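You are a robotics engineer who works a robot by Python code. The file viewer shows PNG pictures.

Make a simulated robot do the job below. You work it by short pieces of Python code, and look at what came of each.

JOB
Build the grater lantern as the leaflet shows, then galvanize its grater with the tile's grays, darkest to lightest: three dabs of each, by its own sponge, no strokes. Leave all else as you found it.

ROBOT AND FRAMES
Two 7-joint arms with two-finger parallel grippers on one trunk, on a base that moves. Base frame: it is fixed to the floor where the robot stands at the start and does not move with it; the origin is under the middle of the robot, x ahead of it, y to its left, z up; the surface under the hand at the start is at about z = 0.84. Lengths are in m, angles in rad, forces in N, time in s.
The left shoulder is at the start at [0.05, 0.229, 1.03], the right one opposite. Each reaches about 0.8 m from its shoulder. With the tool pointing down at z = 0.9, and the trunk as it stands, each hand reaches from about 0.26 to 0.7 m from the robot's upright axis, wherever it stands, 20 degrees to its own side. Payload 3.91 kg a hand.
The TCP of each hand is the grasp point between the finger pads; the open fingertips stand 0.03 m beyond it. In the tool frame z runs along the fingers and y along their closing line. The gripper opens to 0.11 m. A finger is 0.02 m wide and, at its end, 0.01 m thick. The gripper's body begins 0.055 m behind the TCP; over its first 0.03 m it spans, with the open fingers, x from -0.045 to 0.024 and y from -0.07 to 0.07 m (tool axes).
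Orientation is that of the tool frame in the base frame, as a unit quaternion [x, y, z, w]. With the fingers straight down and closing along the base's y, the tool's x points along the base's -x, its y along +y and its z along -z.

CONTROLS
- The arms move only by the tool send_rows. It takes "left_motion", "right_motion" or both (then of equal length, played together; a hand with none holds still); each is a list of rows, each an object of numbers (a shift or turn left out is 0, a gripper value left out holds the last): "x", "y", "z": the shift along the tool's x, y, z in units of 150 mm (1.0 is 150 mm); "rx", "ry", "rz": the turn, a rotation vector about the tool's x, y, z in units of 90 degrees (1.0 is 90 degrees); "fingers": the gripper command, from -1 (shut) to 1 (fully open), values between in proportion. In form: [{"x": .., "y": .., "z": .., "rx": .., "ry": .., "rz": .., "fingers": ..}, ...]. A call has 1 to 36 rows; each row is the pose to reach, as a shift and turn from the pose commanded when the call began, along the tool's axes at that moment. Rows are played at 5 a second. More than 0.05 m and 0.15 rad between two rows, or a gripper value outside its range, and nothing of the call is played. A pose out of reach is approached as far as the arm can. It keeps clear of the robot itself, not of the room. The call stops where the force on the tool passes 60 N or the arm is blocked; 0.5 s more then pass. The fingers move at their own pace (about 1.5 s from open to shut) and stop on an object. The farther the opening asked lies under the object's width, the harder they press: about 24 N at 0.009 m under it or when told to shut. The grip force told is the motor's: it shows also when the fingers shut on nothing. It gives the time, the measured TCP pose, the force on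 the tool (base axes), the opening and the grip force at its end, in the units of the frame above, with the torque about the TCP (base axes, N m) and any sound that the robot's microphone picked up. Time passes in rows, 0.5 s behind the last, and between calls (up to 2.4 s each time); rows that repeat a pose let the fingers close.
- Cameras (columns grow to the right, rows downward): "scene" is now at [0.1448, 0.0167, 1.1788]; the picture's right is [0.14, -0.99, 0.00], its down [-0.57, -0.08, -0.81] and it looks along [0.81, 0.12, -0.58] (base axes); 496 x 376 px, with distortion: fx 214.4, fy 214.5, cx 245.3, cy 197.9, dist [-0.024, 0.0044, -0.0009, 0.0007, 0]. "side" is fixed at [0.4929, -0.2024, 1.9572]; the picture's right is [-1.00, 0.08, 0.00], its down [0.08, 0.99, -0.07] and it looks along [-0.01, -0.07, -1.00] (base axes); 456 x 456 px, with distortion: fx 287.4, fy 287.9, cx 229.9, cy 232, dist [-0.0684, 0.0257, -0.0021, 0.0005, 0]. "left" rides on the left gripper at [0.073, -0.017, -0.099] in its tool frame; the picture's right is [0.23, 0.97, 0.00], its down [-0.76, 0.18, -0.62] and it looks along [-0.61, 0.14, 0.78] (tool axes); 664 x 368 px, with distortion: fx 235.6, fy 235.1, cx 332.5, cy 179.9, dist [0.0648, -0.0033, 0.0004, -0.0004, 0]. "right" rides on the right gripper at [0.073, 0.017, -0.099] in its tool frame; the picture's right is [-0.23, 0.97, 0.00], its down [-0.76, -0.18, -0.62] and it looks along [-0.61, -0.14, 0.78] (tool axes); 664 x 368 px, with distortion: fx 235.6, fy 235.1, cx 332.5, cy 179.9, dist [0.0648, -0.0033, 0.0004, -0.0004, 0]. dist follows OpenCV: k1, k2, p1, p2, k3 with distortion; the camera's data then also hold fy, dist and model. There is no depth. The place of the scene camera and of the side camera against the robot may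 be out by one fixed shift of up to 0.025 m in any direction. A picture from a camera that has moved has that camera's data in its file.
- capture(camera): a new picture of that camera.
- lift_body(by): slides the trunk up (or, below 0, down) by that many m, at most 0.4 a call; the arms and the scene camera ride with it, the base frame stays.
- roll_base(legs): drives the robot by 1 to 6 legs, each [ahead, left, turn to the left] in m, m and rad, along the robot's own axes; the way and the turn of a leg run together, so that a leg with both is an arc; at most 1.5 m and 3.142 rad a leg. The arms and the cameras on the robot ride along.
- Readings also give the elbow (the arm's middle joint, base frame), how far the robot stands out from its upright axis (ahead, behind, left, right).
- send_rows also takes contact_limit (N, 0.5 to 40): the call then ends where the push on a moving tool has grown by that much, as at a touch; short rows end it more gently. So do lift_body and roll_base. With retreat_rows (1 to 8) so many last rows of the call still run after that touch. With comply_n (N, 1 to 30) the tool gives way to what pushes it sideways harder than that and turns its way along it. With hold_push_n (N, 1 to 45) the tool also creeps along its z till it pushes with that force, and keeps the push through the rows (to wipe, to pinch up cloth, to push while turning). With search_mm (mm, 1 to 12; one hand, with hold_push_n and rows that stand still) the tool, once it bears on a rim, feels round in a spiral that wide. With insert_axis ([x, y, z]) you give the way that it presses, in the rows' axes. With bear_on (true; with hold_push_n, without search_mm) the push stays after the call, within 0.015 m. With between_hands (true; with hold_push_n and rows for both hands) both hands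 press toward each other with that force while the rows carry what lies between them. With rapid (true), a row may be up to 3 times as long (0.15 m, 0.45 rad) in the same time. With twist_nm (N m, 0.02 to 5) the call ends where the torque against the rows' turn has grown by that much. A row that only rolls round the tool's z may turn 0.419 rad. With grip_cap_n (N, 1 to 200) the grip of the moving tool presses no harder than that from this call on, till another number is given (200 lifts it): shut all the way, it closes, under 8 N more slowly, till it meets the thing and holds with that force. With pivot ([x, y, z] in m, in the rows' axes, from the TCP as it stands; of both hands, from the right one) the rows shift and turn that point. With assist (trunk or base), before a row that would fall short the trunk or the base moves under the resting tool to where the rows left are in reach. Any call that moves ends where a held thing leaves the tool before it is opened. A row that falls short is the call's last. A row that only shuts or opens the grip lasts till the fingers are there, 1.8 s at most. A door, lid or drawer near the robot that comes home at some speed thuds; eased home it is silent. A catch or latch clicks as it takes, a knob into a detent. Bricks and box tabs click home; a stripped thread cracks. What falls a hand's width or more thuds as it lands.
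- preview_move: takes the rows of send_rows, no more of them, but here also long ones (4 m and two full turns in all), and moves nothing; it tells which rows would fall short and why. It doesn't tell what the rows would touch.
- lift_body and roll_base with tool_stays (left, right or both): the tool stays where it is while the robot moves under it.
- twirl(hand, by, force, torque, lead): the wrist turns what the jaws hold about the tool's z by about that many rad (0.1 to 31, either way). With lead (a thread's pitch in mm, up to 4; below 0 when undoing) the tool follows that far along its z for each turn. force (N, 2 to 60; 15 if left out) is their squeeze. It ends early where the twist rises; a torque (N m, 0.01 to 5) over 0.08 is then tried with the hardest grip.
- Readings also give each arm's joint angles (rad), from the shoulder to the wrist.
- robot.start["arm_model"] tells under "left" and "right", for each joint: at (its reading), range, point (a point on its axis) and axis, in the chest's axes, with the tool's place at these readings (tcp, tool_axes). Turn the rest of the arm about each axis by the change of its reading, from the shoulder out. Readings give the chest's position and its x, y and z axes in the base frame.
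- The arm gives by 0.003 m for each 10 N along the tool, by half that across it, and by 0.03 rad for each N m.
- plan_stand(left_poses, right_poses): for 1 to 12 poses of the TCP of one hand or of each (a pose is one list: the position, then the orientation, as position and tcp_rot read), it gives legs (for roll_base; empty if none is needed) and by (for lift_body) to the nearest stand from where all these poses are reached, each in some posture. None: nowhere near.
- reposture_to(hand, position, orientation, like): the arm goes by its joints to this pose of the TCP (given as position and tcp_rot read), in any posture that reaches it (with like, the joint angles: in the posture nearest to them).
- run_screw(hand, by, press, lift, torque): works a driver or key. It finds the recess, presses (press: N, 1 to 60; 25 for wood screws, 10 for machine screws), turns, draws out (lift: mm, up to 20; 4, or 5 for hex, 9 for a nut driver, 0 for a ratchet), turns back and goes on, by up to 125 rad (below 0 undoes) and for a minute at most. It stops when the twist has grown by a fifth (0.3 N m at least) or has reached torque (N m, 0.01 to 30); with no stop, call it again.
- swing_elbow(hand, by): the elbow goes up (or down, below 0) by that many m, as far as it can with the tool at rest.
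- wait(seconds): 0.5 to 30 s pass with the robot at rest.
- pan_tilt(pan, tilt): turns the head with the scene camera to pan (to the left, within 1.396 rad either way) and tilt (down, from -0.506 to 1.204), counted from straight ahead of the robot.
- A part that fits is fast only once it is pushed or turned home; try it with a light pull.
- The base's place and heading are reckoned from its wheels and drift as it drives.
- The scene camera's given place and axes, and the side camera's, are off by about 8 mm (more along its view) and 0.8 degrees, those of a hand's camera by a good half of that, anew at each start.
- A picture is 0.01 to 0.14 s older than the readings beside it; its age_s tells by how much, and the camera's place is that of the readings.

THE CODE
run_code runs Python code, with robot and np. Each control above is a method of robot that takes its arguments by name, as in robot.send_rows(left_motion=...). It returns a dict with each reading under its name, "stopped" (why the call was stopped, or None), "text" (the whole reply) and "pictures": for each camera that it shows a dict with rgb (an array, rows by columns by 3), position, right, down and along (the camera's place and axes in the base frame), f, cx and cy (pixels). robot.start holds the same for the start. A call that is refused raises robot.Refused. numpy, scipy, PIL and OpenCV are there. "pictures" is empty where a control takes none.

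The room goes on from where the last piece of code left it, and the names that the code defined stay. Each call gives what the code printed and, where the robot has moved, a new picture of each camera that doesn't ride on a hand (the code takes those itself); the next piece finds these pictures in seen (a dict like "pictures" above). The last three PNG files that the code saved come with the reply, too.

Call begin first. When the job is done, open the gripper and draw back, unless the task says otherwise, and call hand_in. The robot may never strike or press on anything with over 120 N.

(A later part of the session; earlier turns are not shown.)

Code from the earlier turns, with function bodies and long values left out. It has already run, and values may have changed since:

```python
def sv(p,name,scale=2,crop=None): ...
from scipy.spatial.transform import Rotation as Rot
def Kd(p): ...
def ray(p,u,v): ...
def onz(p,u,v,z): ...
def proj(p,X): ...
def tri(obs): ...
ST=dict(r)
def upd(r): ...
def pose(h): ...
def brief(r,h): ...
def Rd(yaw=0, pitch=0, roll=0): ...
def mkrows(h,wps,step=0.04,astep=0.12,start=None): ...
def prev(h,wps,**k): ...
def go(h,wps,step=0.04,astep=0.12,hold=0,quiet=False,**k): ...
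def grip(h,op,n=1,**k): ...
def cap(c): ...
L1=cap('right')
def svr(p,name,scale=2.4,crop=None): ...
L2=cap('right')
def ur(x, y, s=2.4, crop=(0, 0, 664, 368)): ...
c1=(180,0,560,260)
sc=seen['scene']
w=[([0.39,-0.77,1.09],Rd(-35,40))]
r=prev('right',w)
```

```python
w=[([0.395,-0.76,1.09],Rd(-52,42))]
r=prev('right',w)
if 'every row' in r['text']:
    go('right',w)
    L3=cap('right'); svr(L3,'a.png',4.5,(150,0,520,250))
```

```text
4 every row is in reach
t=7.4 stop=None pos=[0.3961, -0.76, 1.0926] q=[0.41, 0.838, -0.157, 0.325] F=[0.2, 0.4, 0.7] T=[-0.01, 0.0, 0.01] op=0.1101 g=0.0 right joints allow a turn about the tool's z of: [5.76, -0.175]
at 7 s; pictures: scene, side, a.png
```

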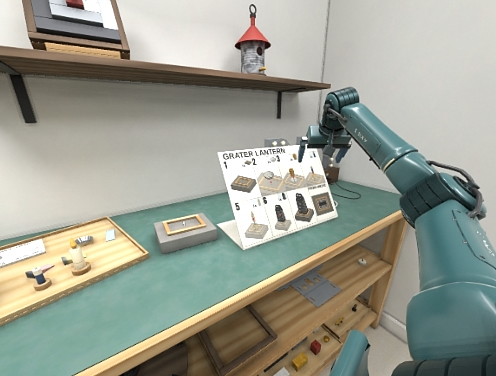

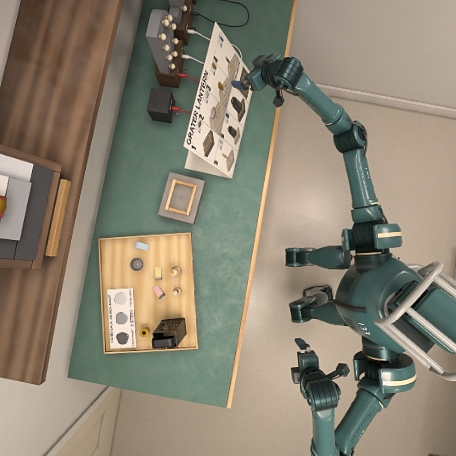

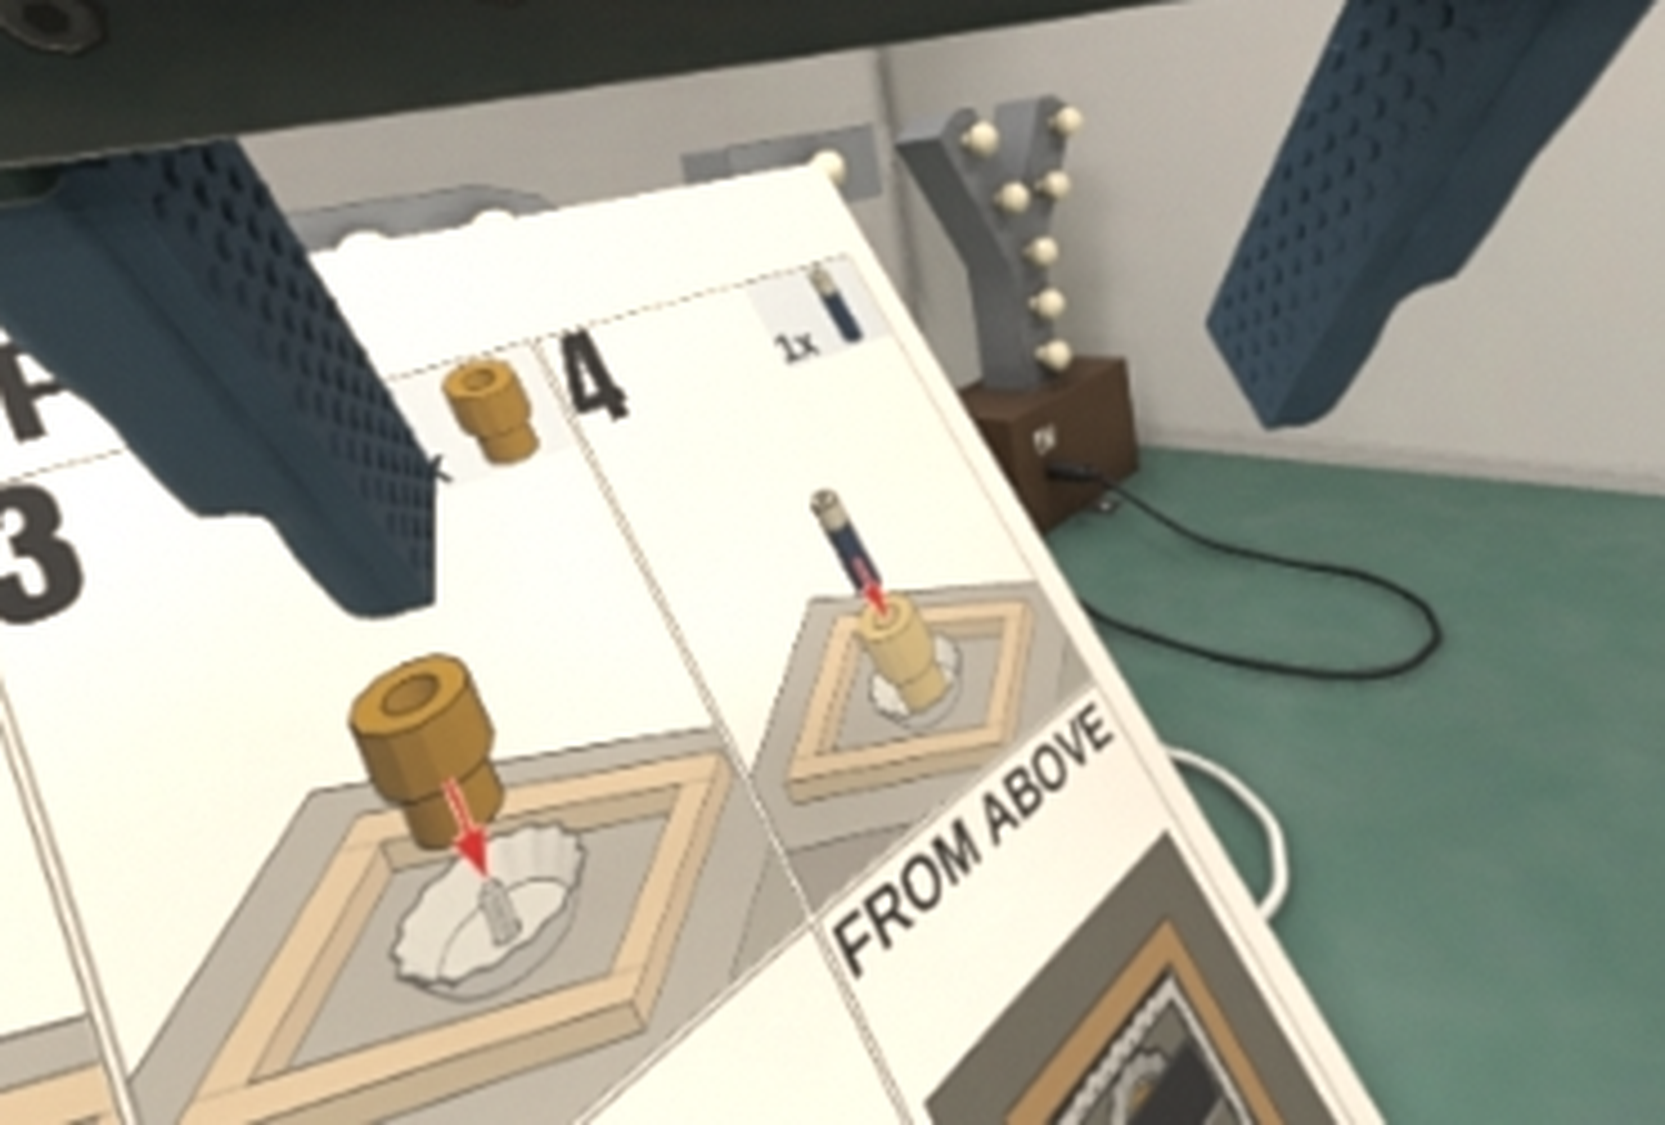

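```python
go('right',[([0.33,-0.62,1.12],Rd(-40,35)),([0.33,-0.3,1.10],Rd(-10,10)),([0.33,-0.2,1.06],Rd(0,0))])
r=upd(robot.lift_body(by=0.12)); print(r['text'])
r=upd(robot.pan_tilt(pan=-0.15,tilt=1.1))
```

```text
t=13.2 stop=None pos=[0.3271, -0.2011, 1.0606] q=[0.001, 1.0, -0.002, 0.001] F=[0.6, 0.0, -0.1] T=[0.0, -0.03, 0.0] op=0.1101 g=0.1 right joints allow a turn about the tool's z of: [5.411, -0.873]
time: 15.2
left_position: [0.3222, 0.142, 1.2069]
left_tcp_rot: [-0.001, 1.0, -0.001, 0.0]
left_wrist_force: [0.8, 0.0, 0.3]
left_torque: [0.03, -0.01, 0.0]
left_opening: 0.1099
left_grasp_force: 0.2
left_joint angles: [1.986, 0.668, -1.182, 1.937, -0.979, 2.009, -1.667]
left_elbow: [0.2805, 0.4062, 1.2623]
right_position: [0.3268, -0.1996, 1.1773]
right_tcp_rot: [0.002, 1.0, 0.0, 0.0]
right_wrist_force: [-0.3, -0.6, -0.2]
right_torque: [0.04, -0.01, -0.02]
right_opening: 0.1101
right_grasp_force: 0.0
right_joint angles: [-0.276, 2.409, 0.801, 2.039, -0.703, 1.492, -2.244]
right_elbow: [0.1299, -0.4276, 1.3761]
trunk travel left (down, up): [-0.37, 0.133]
robot x, y, heading: [-0.0019, -0.0001, 0.001]
stands out: [0.375, 0.295, 0.474, 0.498]
chest position: [-0.0002, 0.0014, 1.1501]
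chest axes: [[1.0, 0.0, -0.0001], [0.0, 1.0, 0.0], [0.0001, 0.0, 1.0]]
head pan, tilt: [-0.85, 0.351]
at 17 s; pictures: scene, side
```

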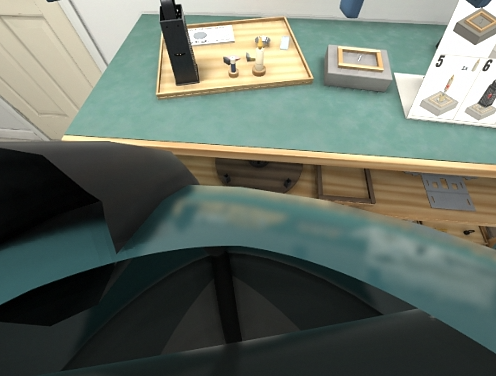

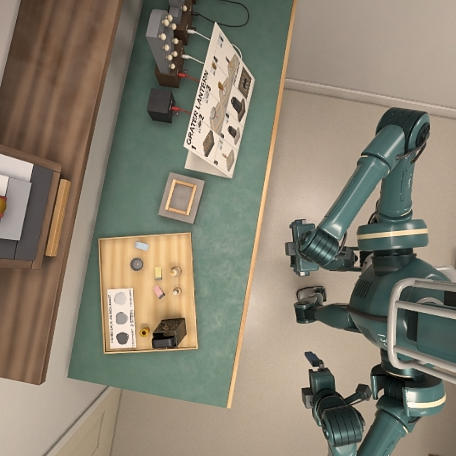

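```python
sc=seen['scene'];S=seen['side']
a=onz(sc,63,138,0.84);b=onz(sc,490,166,0.84);print(a,b)
U=np.array([np.cos(np.radians(-14)),np.sin(np.radians(-14)),0]);V=np.array([-U[1],U[0],0])
print(a@U,b@U)
print('knee',onz(S,295,313,0.45),onz(S,295,313,0.6),'toe',onz(S,297,295,0.03))
r=upd(robot.pan_tilt(pan=-0.2,tilt=0.2))
s2=cap('scene'); sv(s2,'a.png',2.5); sv(S,'b.png',2.5)
```

```text
[0.5548 0.3934 0.84  ] [ 0.3123 -0.6325  0.84  ]
0.4431364188024689 0.4560567055406247
knee [0.1798 0.1409 0.45  ] [0.2109 0.1067 0.6   ] toe [0.069 0.119 0.03 ]
at 18 s; pictures: scene, side, a.png, b.png
```

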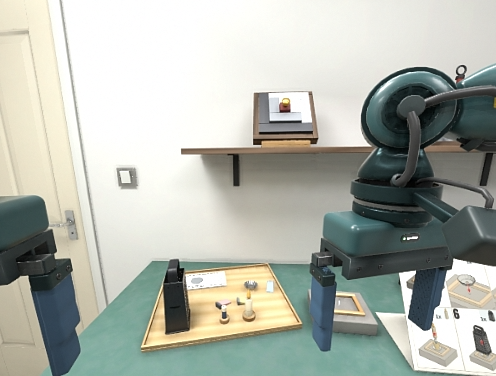

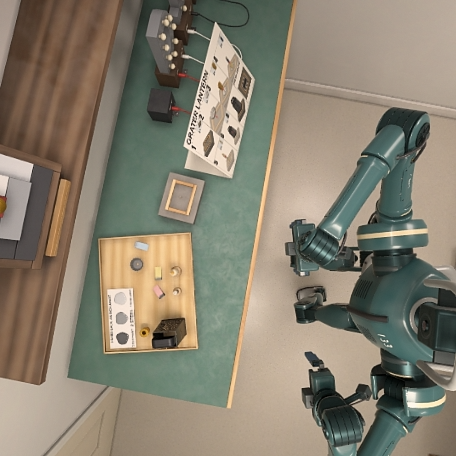

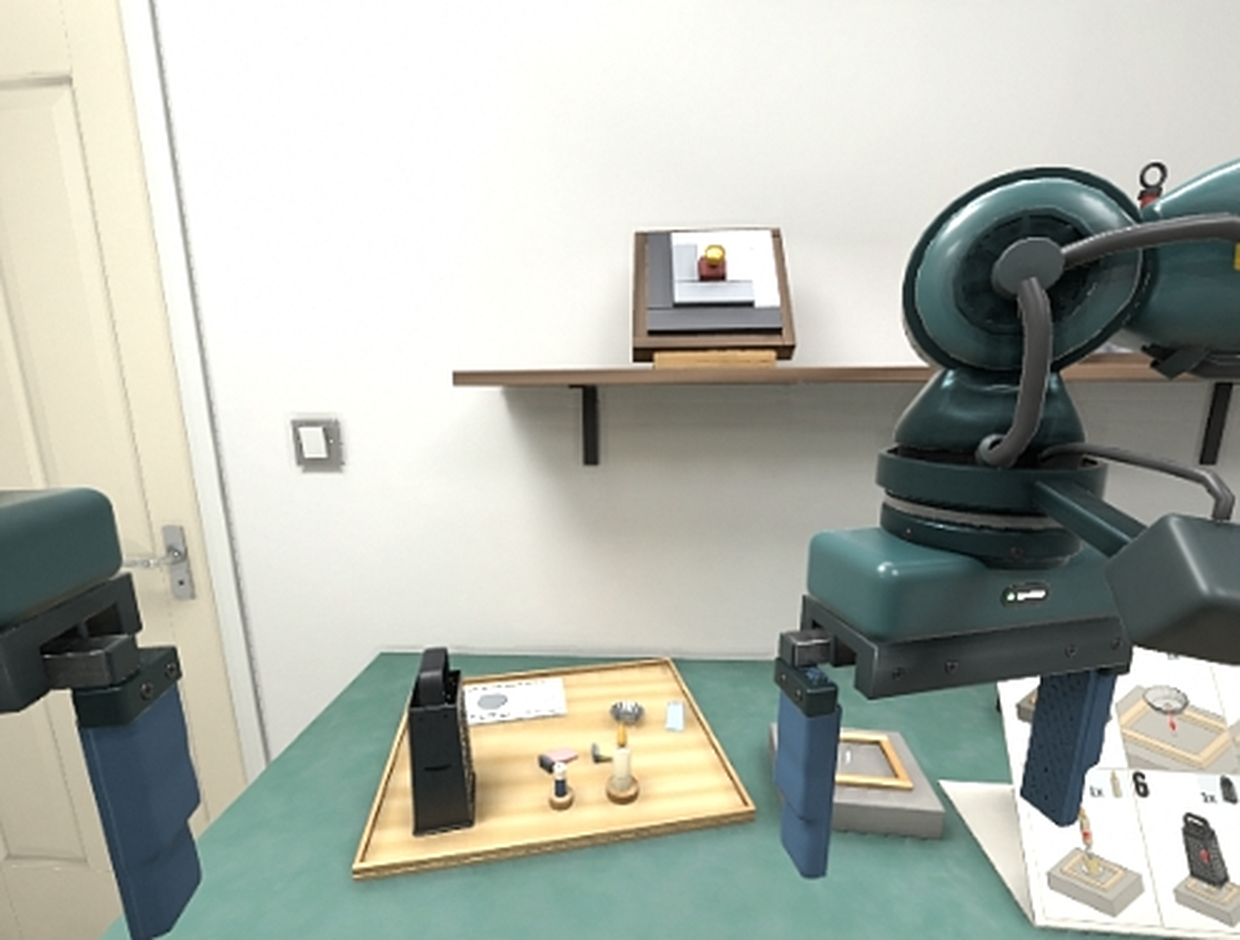

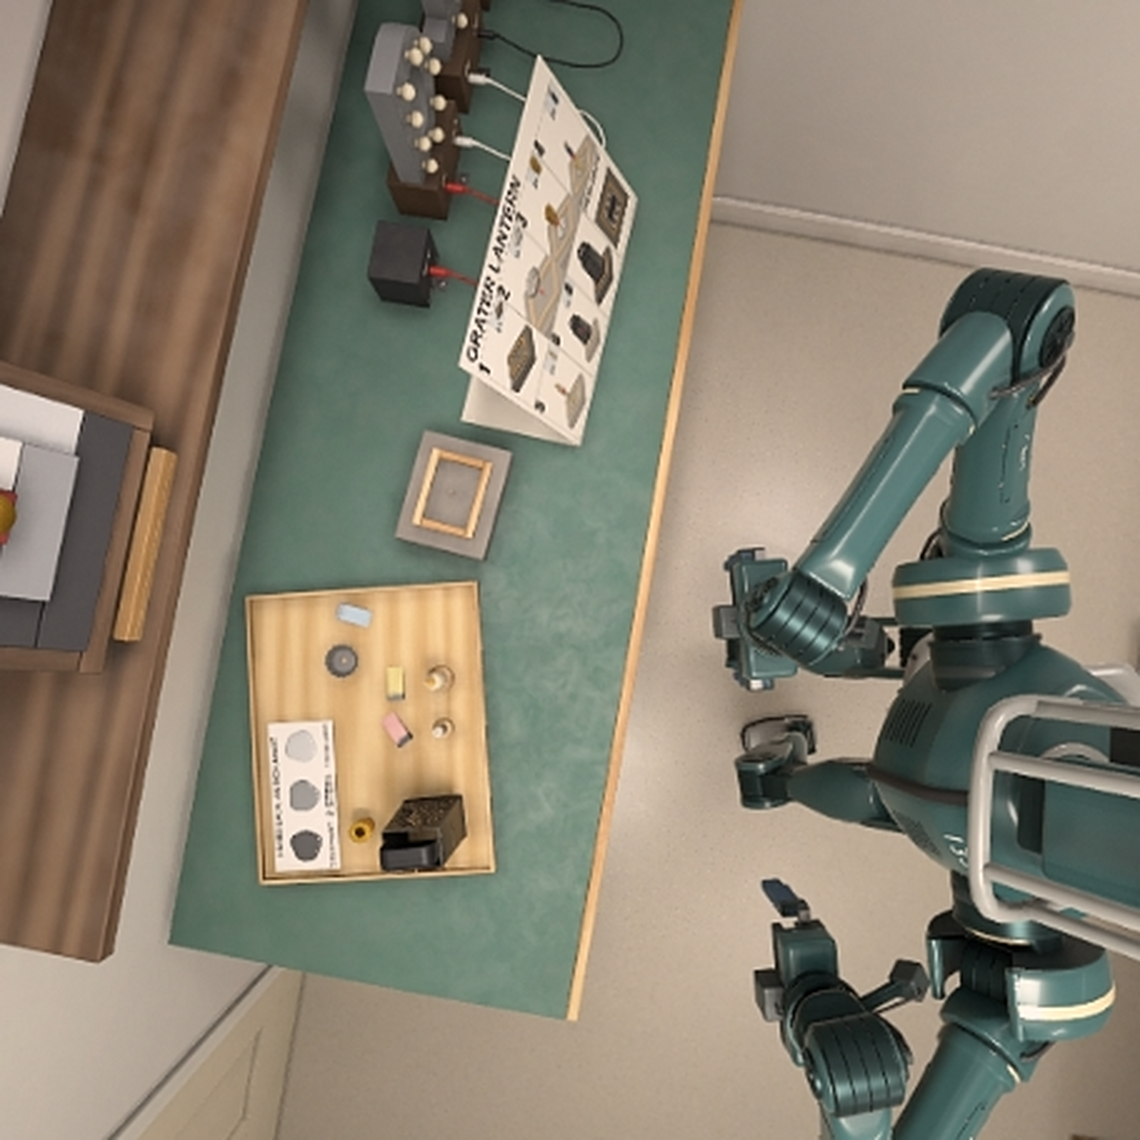

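```python
r=upd(robot.roll_base(legs=[[0,0,-0.245],[0.20,0.05,0]])); print(r['text'])
r=upd(robot.pan_tilt(pan=0,tilt=0.7))
```

```text
time: 25.2
left_position: [0.5359, 0.0603, 1.2082]
left_tcp_rot: [0.121, 0.993, -0.001, 0.0]
left_wrist_force: [0.7, 0.3, -0.2]
left_torque: [0.02, -0.01, 0.02]
left_opening: 0.1099
left_grasp_force: 0.0
left_joint angles: [1.988, 0.667, -1.182, 1.936, -0.977, 2.011, -1.665]
left_elbow: [0.5593, 0.3247, 1.2568]
right_position: [0.457, -0.2739, 1.1798]
right_tcp_rot: [0.125, 0.992, -0.001, 0.001]
right_wrist_force: [-1.3, -0.1, -0.7]
right_torque: [0.0, 0.0, -0.01]
right_opening: 0.1101
right_grasp_force: 0.1
right_joint angles: [-0.274, 2.409, 0.801, 2.035, -0.702, 1.496, -2.244]
right_elbow: [0.2115, -0.4416, 1.3751]
trunk travel left (down, up): [-0.37, 0.133]
robot x, y, heading: [0.1871, -0.0031, -0.247]
stands out: [0.375, 0.295, 0.474, 0.497]
chest position: [0.1882, -0.001, 1.1489]
chest axes: [[0.9698, -0.2438, 0.0], [0.2438, 0.9698, 0.0], [0.0, 0.0, 1.0]]
head pan, tilt: [-0.201, 0.199]
stops so far: 1
stopped in leg 2: the robot was blocked (the scanner: something stands in the base's way); the commanded pose is now the measured one
at 27 s; pictures: scene, side
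```

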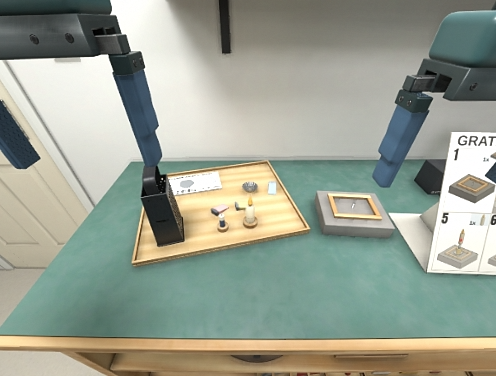

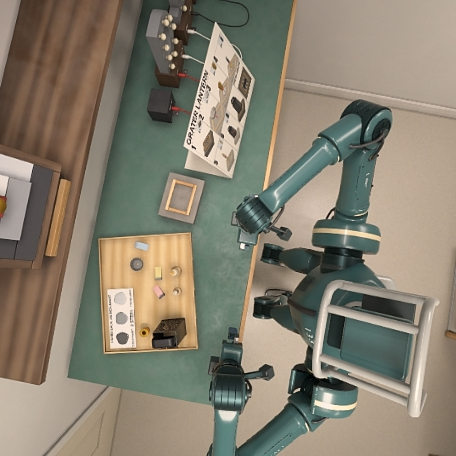

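```python
def uv(u,v,z): return u*U+v*V+np.array([0,0,z])
def touv(p): return np.array([p@U,p@V,p[2]])
for h,p,R in [('right',uv(0.742,-0.25,0.92),Rd(-14,0)),('right',uv(0.876,0.04,0.88),Rd(0,25)),('right',uv(0.876,0.04,0.88),Rd(0,40)),('left',uv(0.876,0.04,0.88),Rd(-14,25)),('left',uv(0.82,0.28,0.88),Rd(-14,0)),('left',uv(0.82,0.28,0.88),Rd(-14,15)),('left',uv(0.9,0.27,0.88),Rd(-14,30)),('right',uv(0.716,0.03,0.9),Rd(-14,0))]:
    prev(h,[(p,R)])
```

```text
10 right hand would fall short: row 10 (row 10: joint 1, 2 at its end (1 is at the shoulder); short by 0.007 m and 0.0 rad; another posture of the arm reaches the last pose; with assist the robot looks for a place from which the rows are in reach)
13 right hand would fall short: row 6, 7, 8, 9, 10, 11, 12, 13 (row 6: joint 1, 2 at its end (1 is at the shoulder); short by 0.015 m and 0.017 rad; another posture of the arm reaches the last pose; with assist the robot looks for a place from which the rows are in reach)
13 right hand would fall short: row 7, 8, 9, 10, 11, 12, 13 (row 7: joint 1, 2 at its end (1 is at the shoulder); short by 0.031 m and 0.035 rad; another posture of the arm reaches the last pose; with assist the robot looks for a place from which the rows are in reach)
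13 left hand would fall short: row 13 (row 13: joint 4 at its end (1 is at the shoulder); short by 0.008 m and 0.0 rad; the last pose is in reach with the trunk moved by -0.05 m; with assist the robot looks for a place from which the rows are in reach)
12 every row is in reach
12 every row is in reach
13 every row is in reach
10 right hand would fall short: row 5, 6, 7, 8, 9, 10 (row 5: joint 1, 2 at its end (1 is at the shoulder); short by 0.006 m and 0.0 rad; another posture of the arm reaches the last pose; with assist the robot looks for a place from which the rows are in reach)
at 27 s; pictures: scene, side
```

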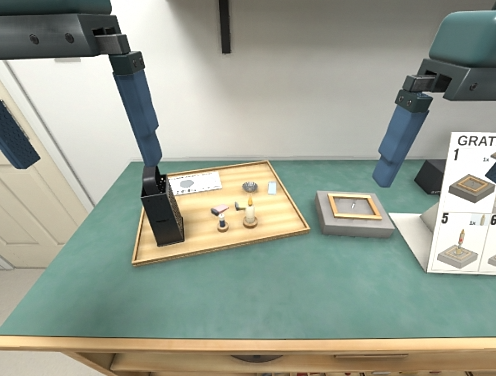

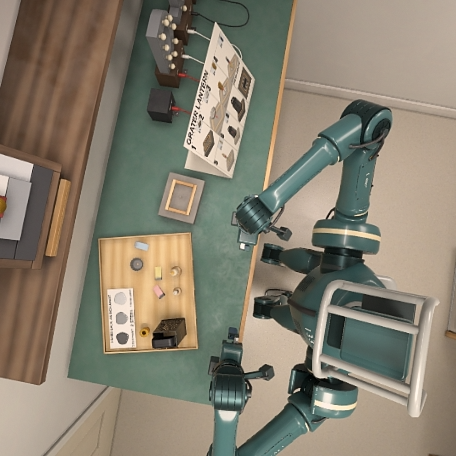

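```python
from scipy.optimize import least_squares
AM=robot.start['arm_model']
def chest(st=None):
    st=st or ST
    hd=st['robot x, y, heading'][2]
    return np.array(st['chest position'],float),Rot.from_euler('z',hd)
def fk(h,q,ch=None):
    m=AM[h]; c,Rc=ch or chest()
    R=np.eye(3); t=np.zeros(3); pts=[]
    for i in range(7):
        p=np.array(m['point'][i]); a=np.array(m['axis'][i]); a=a/np.linalg.norm(a)
        pts.append(R@p+t)
        Ri=Rot.from_rotvec(a*(q[i]-m['at'][i])).as_matrix()
        t=R@(p-Ri@p)+t; R=R@Ri
    tcp=R@np.array(m['tcp'])+t
    Rt=Rot.from_matrix(R@np.array(m['tool_axes']).T)
    return Rc.apply(tcp)+c, Rc*Rt, Rc.apply(np.array(pts))+c
for h in('left','right'):
    p,R,pts=fk(h,ST[h+'_joint angles']); print(p,pose(h)[0],(R.inv()*pose(h)[1]).magnitude(),pts[3],ST[h+'_elbow'])
def ik(h,p,R,q0=None,ch=None,w=0.003):
    rg=np.array(AM[h]['range']); q0=np.array(q0 if q0 is not None else [1.6,0.6,-1.0,1.3,-0.8,1.3,-1.6])
    q0=np.clip(q0,rg[:,0]+0.03,rg[:,1]-0.03)
    def f(q):
        a,b,_=fk(h,q,ch)
        return np.r_[a-p,0.2*(b.inv()*R).as_rotvec(),w*(q-q0)]
    s=least_squares(f,q0,bounds=(rg[:,0]+0.02,rg[:,1]-0.02))
    return s.x,float(np.linalg.norm(s.fun[:6]))
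pR=uv(0.52,-0.13,1.12)
q,e=ik('right',pR,Rd(-14,10),q0=[1.8,0.6,-1.1,1.8,-0.9,1.8,-1.7]); print(q,e)
q0=np.array(ST['right_joint angles'])
for s in np.linspace(0,1,9):
    a,b,pts=fk('right',q0+(q-q0)*s); print(touv(a),touv(pts[3]))
```

```text
[0.5356 0.0583 1.2072] [0.5359 0.0603 1.2082] 0.003290604166370938 [0.5591 0.3244 1.2592] [0.5593, 0.3247, 1.2568]
[ 0.4565 -0.2749  1.1788] [ 0.457  -0.2739  1.1798] 0.001795046858087919 [ 0.2085 -0.4452  1.3762] [0.2115, -0.4416, 1.3751]
[ 1.7841  0.8599 -1.1875  2.2287 -1.289   1.8768 -1.7267] 3.31745587217417e-05
[ 0.5094 -0.1563  1.1788] [ 0.3101 -0.3815  1.3762]
[ 0.5031 -0.2307  1.1913] [ 0.2519 -0.4262  1.3432]
[ 0.4904 -0.2805  1.1815] [ 0.2166 -0.461   1.2898]
[ 0.4851 -0.2997  1.1573] [ 0.2108 -0.4841  1.2286]
[ 0.4911 -0.2895  1.132 ] [ 0.2348 -0.4942  1.1738]
[ 0.5035 -0.2565  1.1155] [ 0.2823 -0.491   1.1384]
[ 0.5145 -0.2114  1.1104] [ 0.3417 -0.4747  1.1308]
[ 0.5195 -0.1658  1.1133] [ 0.3992 -0.4465  1.1533]
[ 0.52 -0.13  1.12] [ 0.4415 -0.408   1.202 ]
at 27 s; pictures: none, as the robot has not moved
```

```python
r=upd(robot.reposture_to(hand='right',position=pR.tolist(),orientation=Rd(-14,10).as_quat().tolist(),like=q.tolist())); brief(r,'right'); print(r['right_joint angles'])
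VL=[]
go('left',[(uv(0.70,0.2,1.14),Rd(-14,0)),(uv(0.78,0.17,1.11),Rd(-14,-5))],hold=1)
p=cap('left');VL.append((p,pose('left')));svr(p,'a.png')
```

```text
t=30.8 stop=None pos=[0.4728, -0.251, 1.1206] q=[0.12, 0.989, -0.011, 0.085] F=[-0.1, 1.4, -0.7] T=[-0.01, 0.03, -0.01] op=0.1101 g=0.0 stops so far: 1
[1.733, 0.846, -1.131, 2.229, -1.3, 1.913, -1.717]
t=33.2 stop=None pos=[0.7972, -0.0261, 1.1103] q=[0.121, 0.992, 0.007, -0.042] F=[0.2, 0.4, -0.7] T=[0.0, -0.01, -0.01] op=0.1099 g=0.0 left joints allow a turn about the tool's z of: [0.349, -5.76] stops so far: 1
at 33 s; pictures: scene, side, a.png
```

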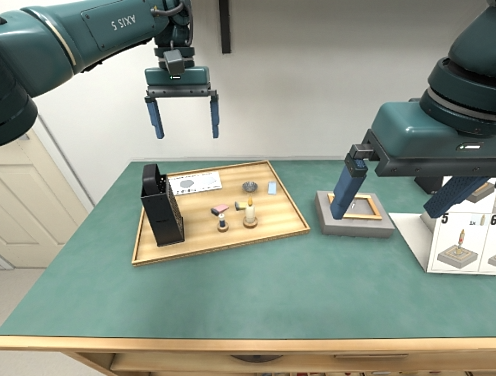

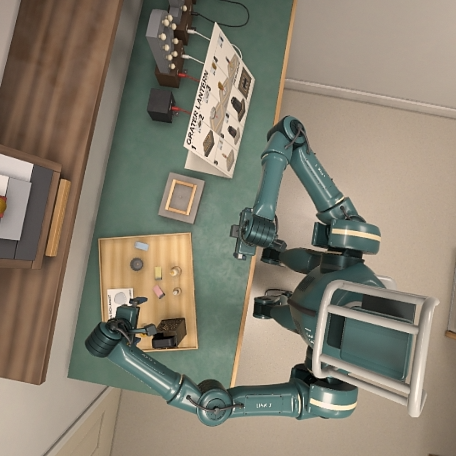

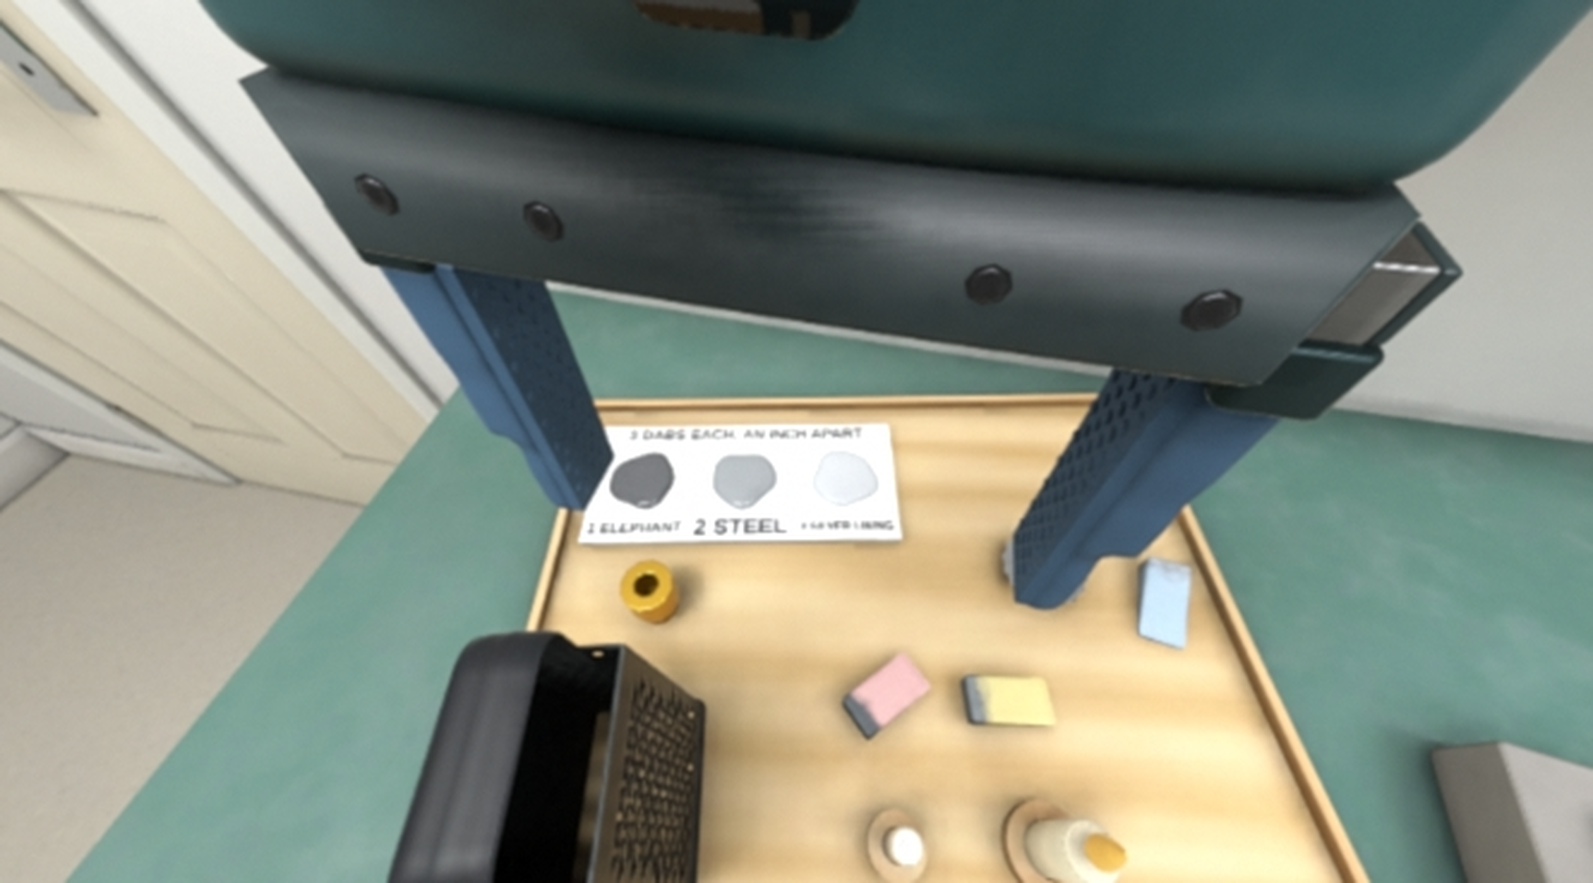

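```python
go('left',[(uv(0.85,0.17,1.08),Rd(-14,8)),(uv(0.88,0.19,0.98),Rd(-14,10))],hold=1);print(ST['left_elbow'])
p=cap('left');VL.append((p,pose('left')));svr(p,'a.png',4,(130,0,560,240))
go('left',[(uv(0.83,0.06,0.99),Rd(-14,0))],hold=1);print(ST['left_elbow'])
p=cap('left');VL.append((p,pose('left')));svr(p,'b.png',4,(130,0,560,240))
```

```text
t=34.6 stop=None pos=[0.8755, -0.0362, 1.0475] q=[0.121, 0.99, -0.012, 0.074] F=[-0.2, -0.8, -1.1] T=[0.01, 0.0, -0.03] op=0.1099 g=0.1 left hand out of reach, approached as far as the arm can: row 4 (row 4: the arm is stretched; short by 0.036 m and 0.017 rad) left joints allow a turn about the tool's z of: [0.175, -5.934] stops so far: 1
[0.5761, 0.0911, 1.1886]
t=35.3 stop=None pos=[0.865, -0.0519, 1.0371] q=[0.121, 0.991, -0.012, 0.061] F=[0.0, 0.8, 0.2] T=[-0.02, -0.02, 0.0] op=0.1099 g=0.1 left hand out of reach, approached as far as the arm can: row 1 (row 1: the arm is stretched; short by 0.011 m and 0.017 rad) left joints allow a turn about the tool's z of: [0.175, -5.934] stops so far: 1
[0.5767, 0.0899, 1.1921]
at 35 s; pictures: scene, side, a.png, b.png
```

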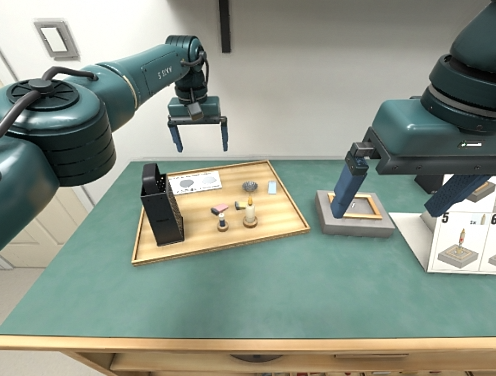

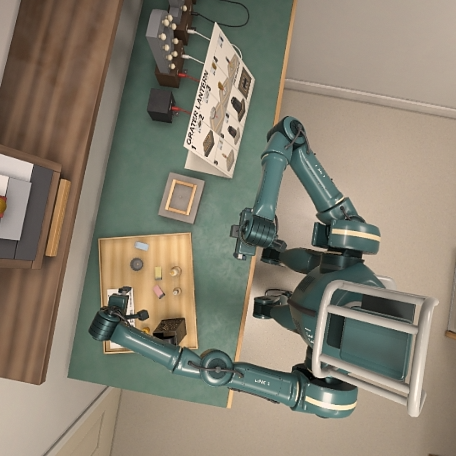

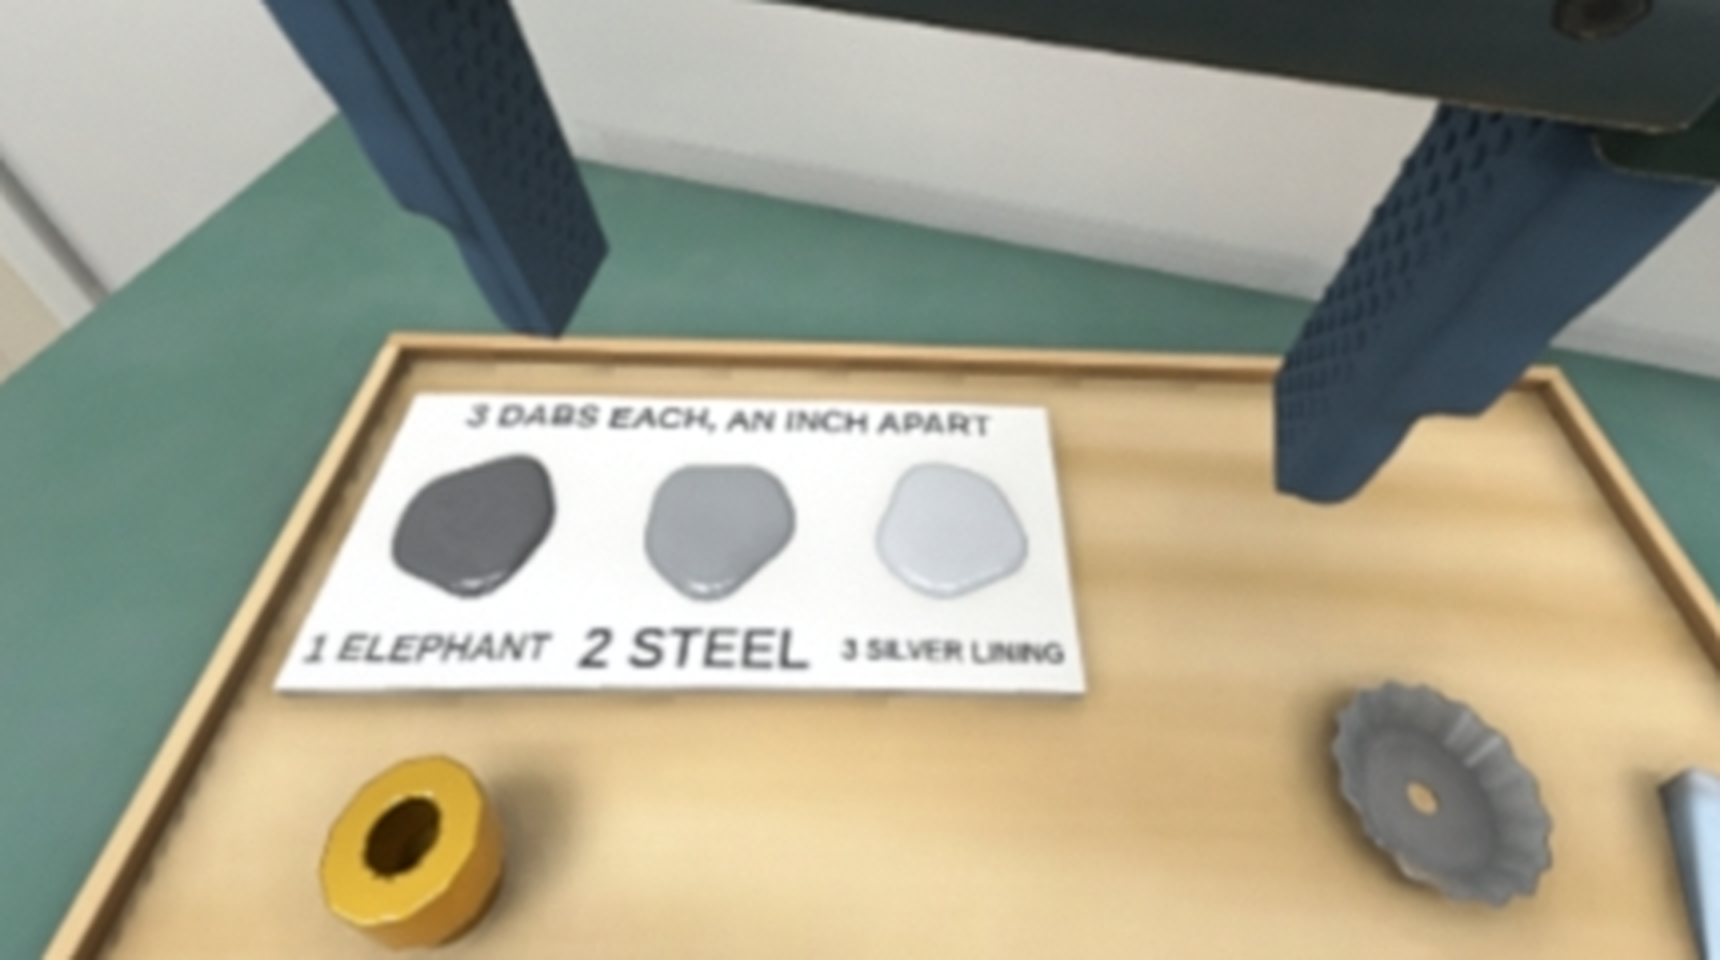

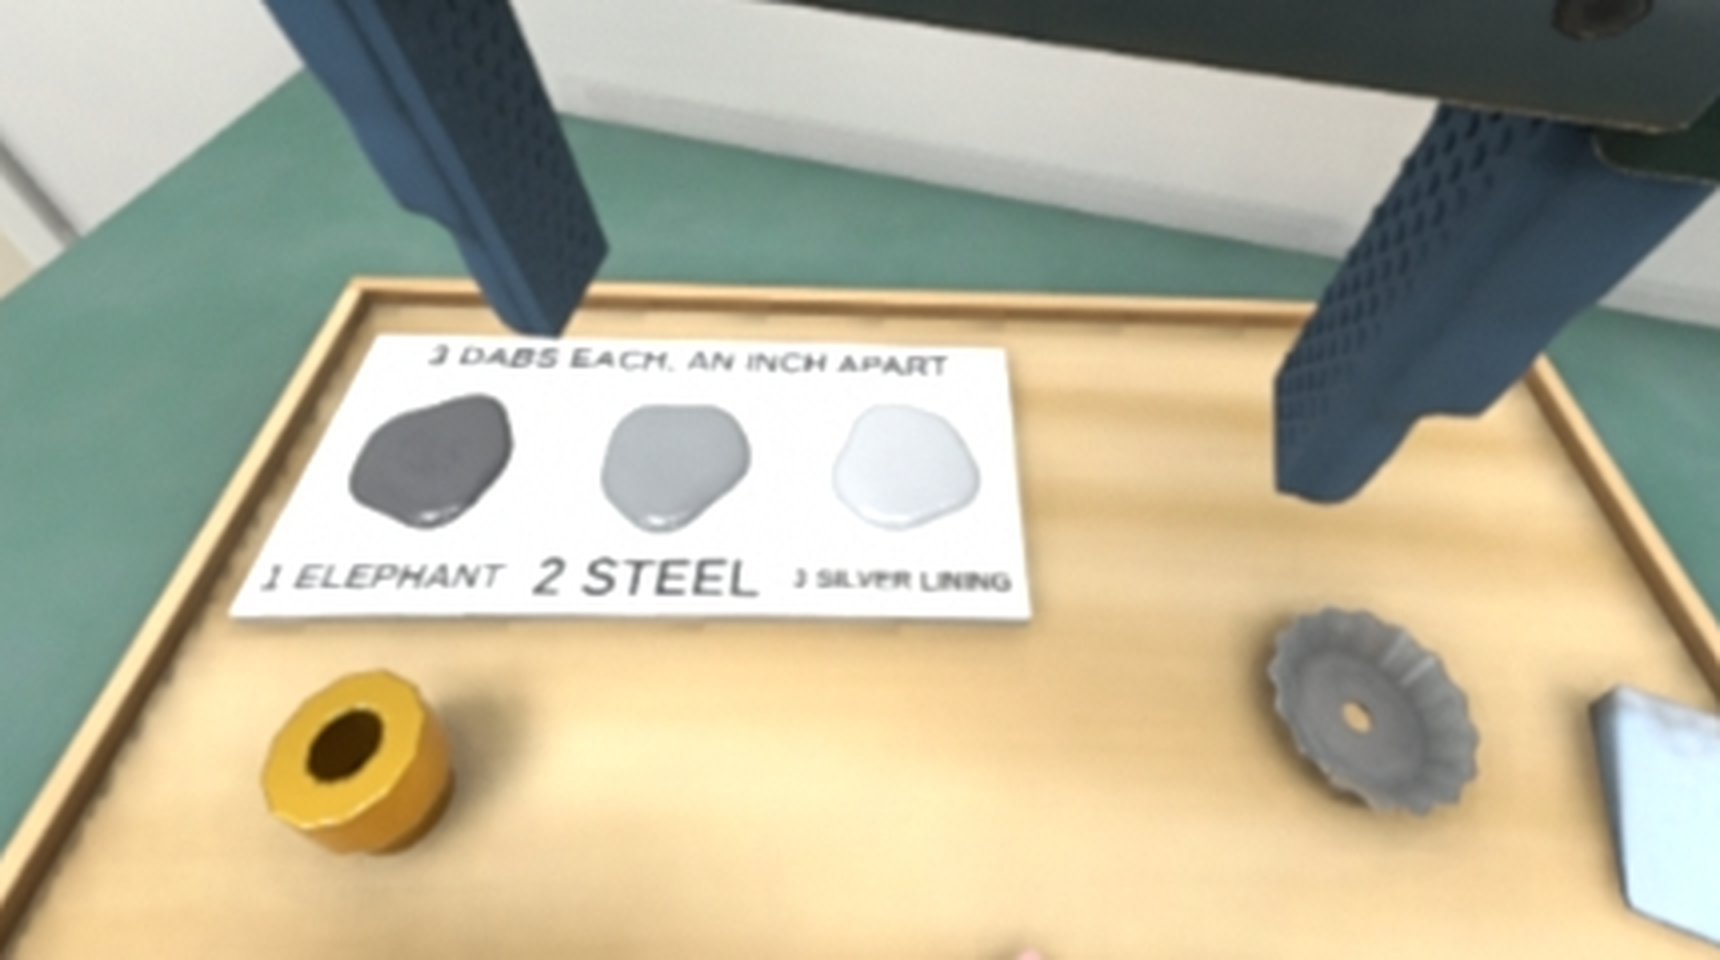

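```python
go('left',[(uv(0.78,0.17,1.14),Rd(-14,5)),(uv(0.52,0.25,1.15),Rd(-14,10))])
r=upd(robot.roll_base(legs=[[-0.005,0.11,0],[0,0,0.60]])); print(r['text'])
r=upd(robot.pan_tilt(pan=-0.7,tilt=0.6))
```

```text
t=38.0 stop=None pos=[0.5634, 0.116, 1.1487] q=[0.124, 0.988, -0.007, 0.088] F=[0.9, -0.1, 0.4] T=[-0.02, 0.02, 0.01] op=0.1099 g=0.1 left joints allow a turn about the tool's z of: [1.047, -5.061] stops so far: 1
time: 41.3
left_position: [0.4556, 0.4157, 1.1494]
left_tcp_rot: [-0.173, 0.981, 0.019, 0.084]
left_wrist_force: [0.4, 0.0, -0.1]
left_torque: [0.02, -0.04, 0.02]
left_opening: 0.1099
left_grasp_force: 0.1
left_joint angles: [2.238, 0.984, -1.609, 2.187, -1.131, 1.721, -1.916]
left_elbow: [0.2314, 0.6231, 1.2663]
right_position: [0.5873, 0.0614, 1.1198]
right_tcp_rot: [-0.176, 0.981, 0.015, 0.083]
right_wrist_force: [0.9, -0.8, -0.3]
right_torque: [-0.03, 0.03, 0.0]
right_opening: 0.1101
right_grasp_force: 0.0
right_joint angles: [1.751, 0.853, -1.152, 2.229, -1.297, 1.899, -1.723]
right_elbow: [0.6131, -0.2233, 1.1995]
trunk travel left (down, up): [-0.37, 0.133]
robot x, y, heading: [0.2093, 0.1067, 0.353]
stands out: [0.372, 0.295, 0.535, 0.518]
chest position: [0.2103, 0.1081, 1.1504]
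chest axes: [[0.9381, 0.3464, 0.0], [-0.3464, 0.9381, 0.0002], [0.0001, -0.0002, 1.0]]
head pan, tilt: [-0.002, 0.698]
stops so far: 1
at 43 s; pictures: scene, side
```

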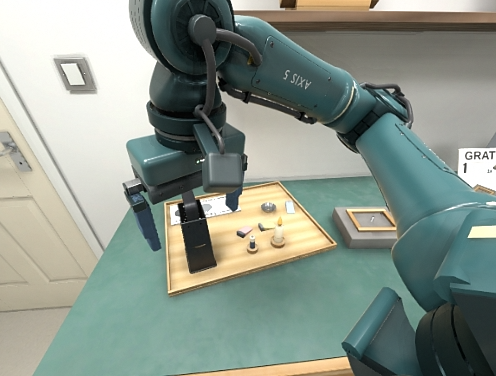

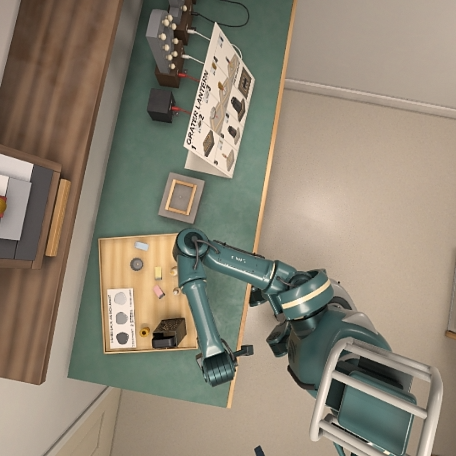

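```python
def sgo(h,wps,step=0.04,astep=0.12,hold=0,**k):
    rows=mkrows(h,wps,step,astep)
    r=robot.preview_move(**{h+'_motion':rows})
    if 'every row' not in r['text']:
        raise RuntimeError(r['text'])
    return go(h,wps,step,astep,hold,**k)
VR=[]
def view(h='right'):
    r=upd(robot.wait(seconds=0.5))
    p=cap(h); (VR if h=='right' else VL).append((p,pose(h))); return p
sgo('right',[(uv(0.60,0.0,1.12),Rd(0,5)),(uv(0.70,-0.2,1.05),Rd(-14,0))])
print(touv(np.array(ST['right_elbow'])),ST['right_joint angles'])
p=view();svr(p,'a.png')
```

```text
t=46.1 stop=None pos=[0.6331, -0.3649, 1.0504] q=[0.121, 0.993, 0.0, 0.001] F=[-0.1, -0.6, 0.2] T=[0.01, 0.01, 0.01] op=0.1101 g=0.0 right joints allow a turn about the tool's z of: [6.283, -0.175] stops so far: 1
[ 0.4251 -0.3036  1.2009] [1.173, 2.023, -1.051, 1.782, -1.37, 1.686, -2.728]
at 47 s; pictures: scene, side, a.png
```

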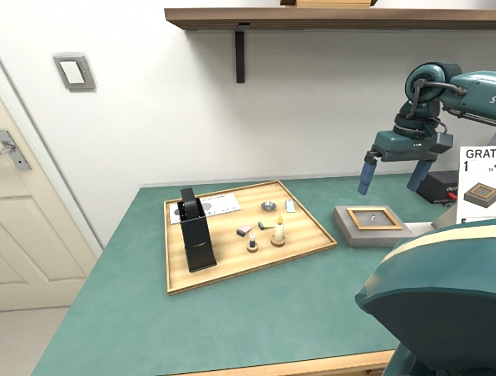

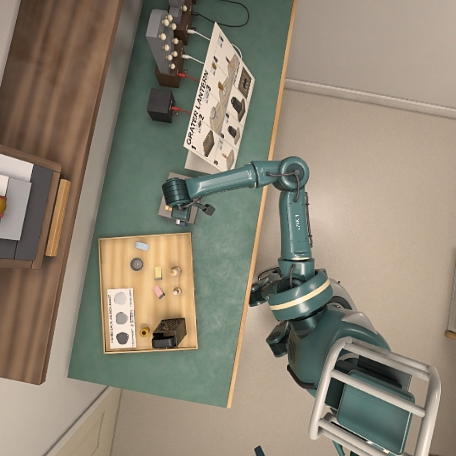

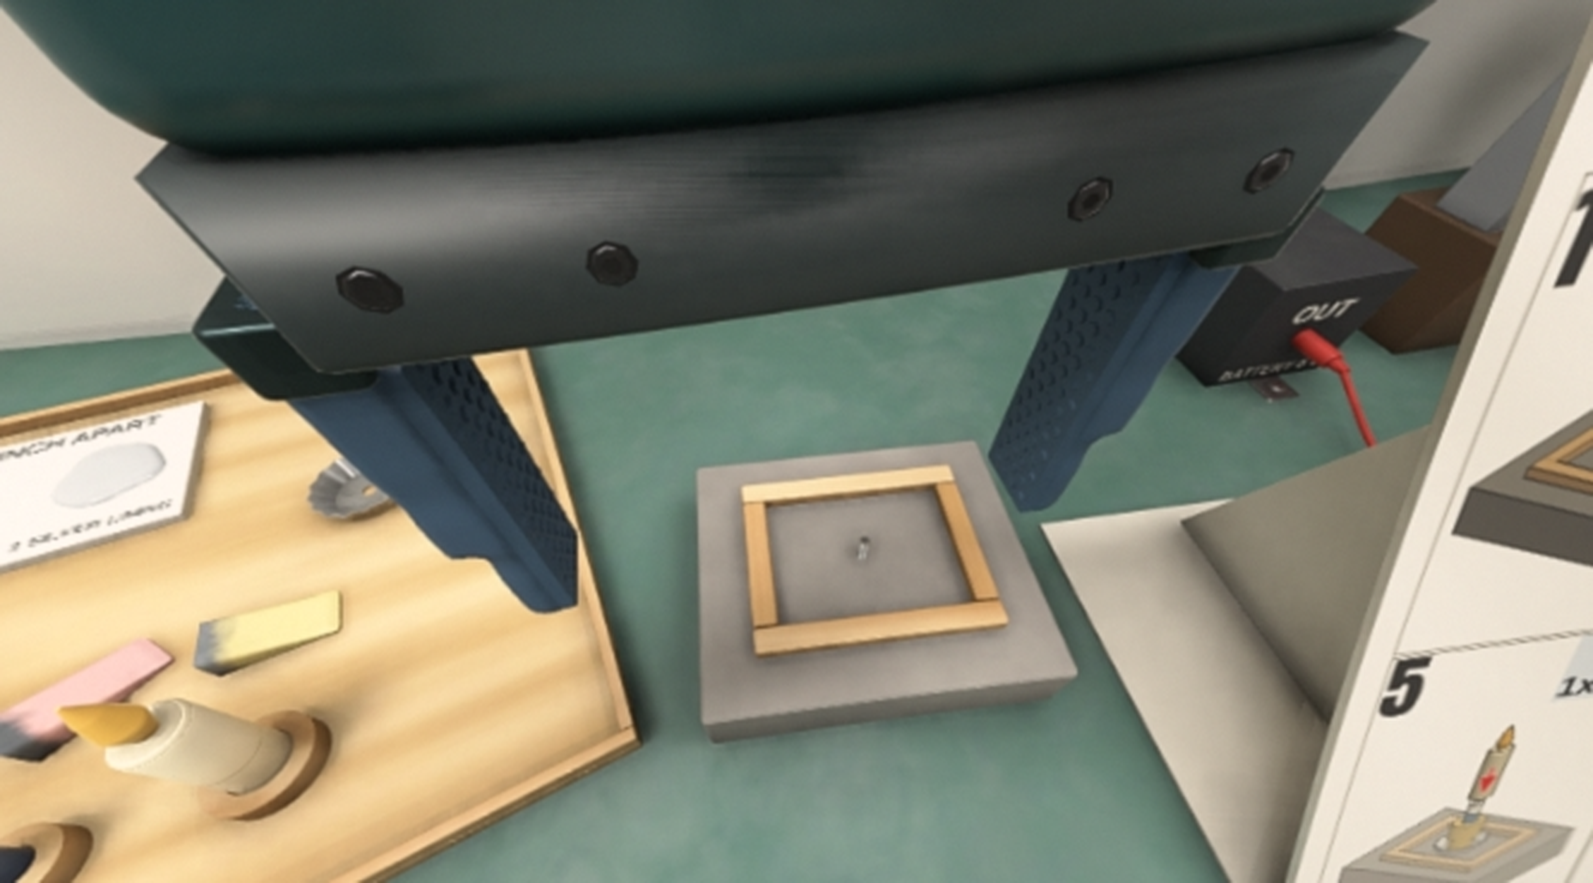

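```python
ims=[]
def viewat(p,R,via=None,h='right'):
    sgo(h,(via or [])+[(p,R)],quiet=True)
    pp=view(h); print(len(VR if h=='right' else VL)-1,touv(pose(h)[0]),'elbow',touv(np.array(ST[h+'_elbow'])),ST[h+'_joint angles']); return pp
def mont(ps,name,cols=2,scale=1.3):
    a=[np.asarray(p['rgb'])[::-1,::-1] if np.asarray(p['rgb']).shape[1]==664 else np.asarray(p['rgb']) for p in ps]
    while len(a)%cols: a.append(np.zeros_like(a[0]))
    sv(np.vstack([np.hstack(a[i:i+cols]) for i in range(0,len(a),cols)]),name,scale)
viewat(uv(0.725,-0.235,0.97),Rd(-14,0))
viewat(uv(0.73,-0.225,0.97),Rd(-60,0))
viewat(uv(0.745,-0.235,0.97),Rd(-104,0))
viewat(uv(0.745,-0.215,0.99),Rd(-104,20))
viewat(uv(0.76,-0.22,0.98),Rd(-150,0))
mont(VR,'a.png')
```

```text
1 [ 0.7235 -0.236   0.9693] elbow [ 0.432  -0.2996  1.1945] [1.133, 1.991, -1.29, 1.663, -1.408, 1.435, -2.861]
2 [ 0.729  -0.2258  0.9695] elbow [ 0.4388 -0.2965  1.1991] [1.086, 1.972, -1.244, 1.663, -1.393, 1.429, -2.032]
3 [ 0.7448 -0.2358  0.9705] elbow [ 0.4544 -0.2934  1.1946] [1.054, 1.929, -1.211, 1.578, -1.396, 1.443, -1.304]
4 [ 0.7465 -0.2118  0.9898] elbow [ 0.4798 -0.2814  1.1924] [0.939, 1.845, -1.021, 1.745, -1.726, 1.662, -1.028]
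5 [ 0.7609 -0.2212  0.9799] elbow [ 0.4642 -0.2906  1.1886] [1.04, 1.874, -1.145, 1.541, -1.412, 1.492, -0.475]
Traceback (most recent call last):
  File "code19", line 15, in <module>
    mont(VR,'a.png')
    ~~~~^^^^^^^^^^^^
  File "code19", line 7, in mont
    a=[np.asarray(p['rgb'])[::-1,::-1] if np.asarray(p['rgb']).shape[1]==664 else np.asarray(p['rgb']) for p in ps]
                                                     ~^^^^^^^
TypeError: tuple indices must be integers or slices, not str
at 57 s; pictures: scene, side
```

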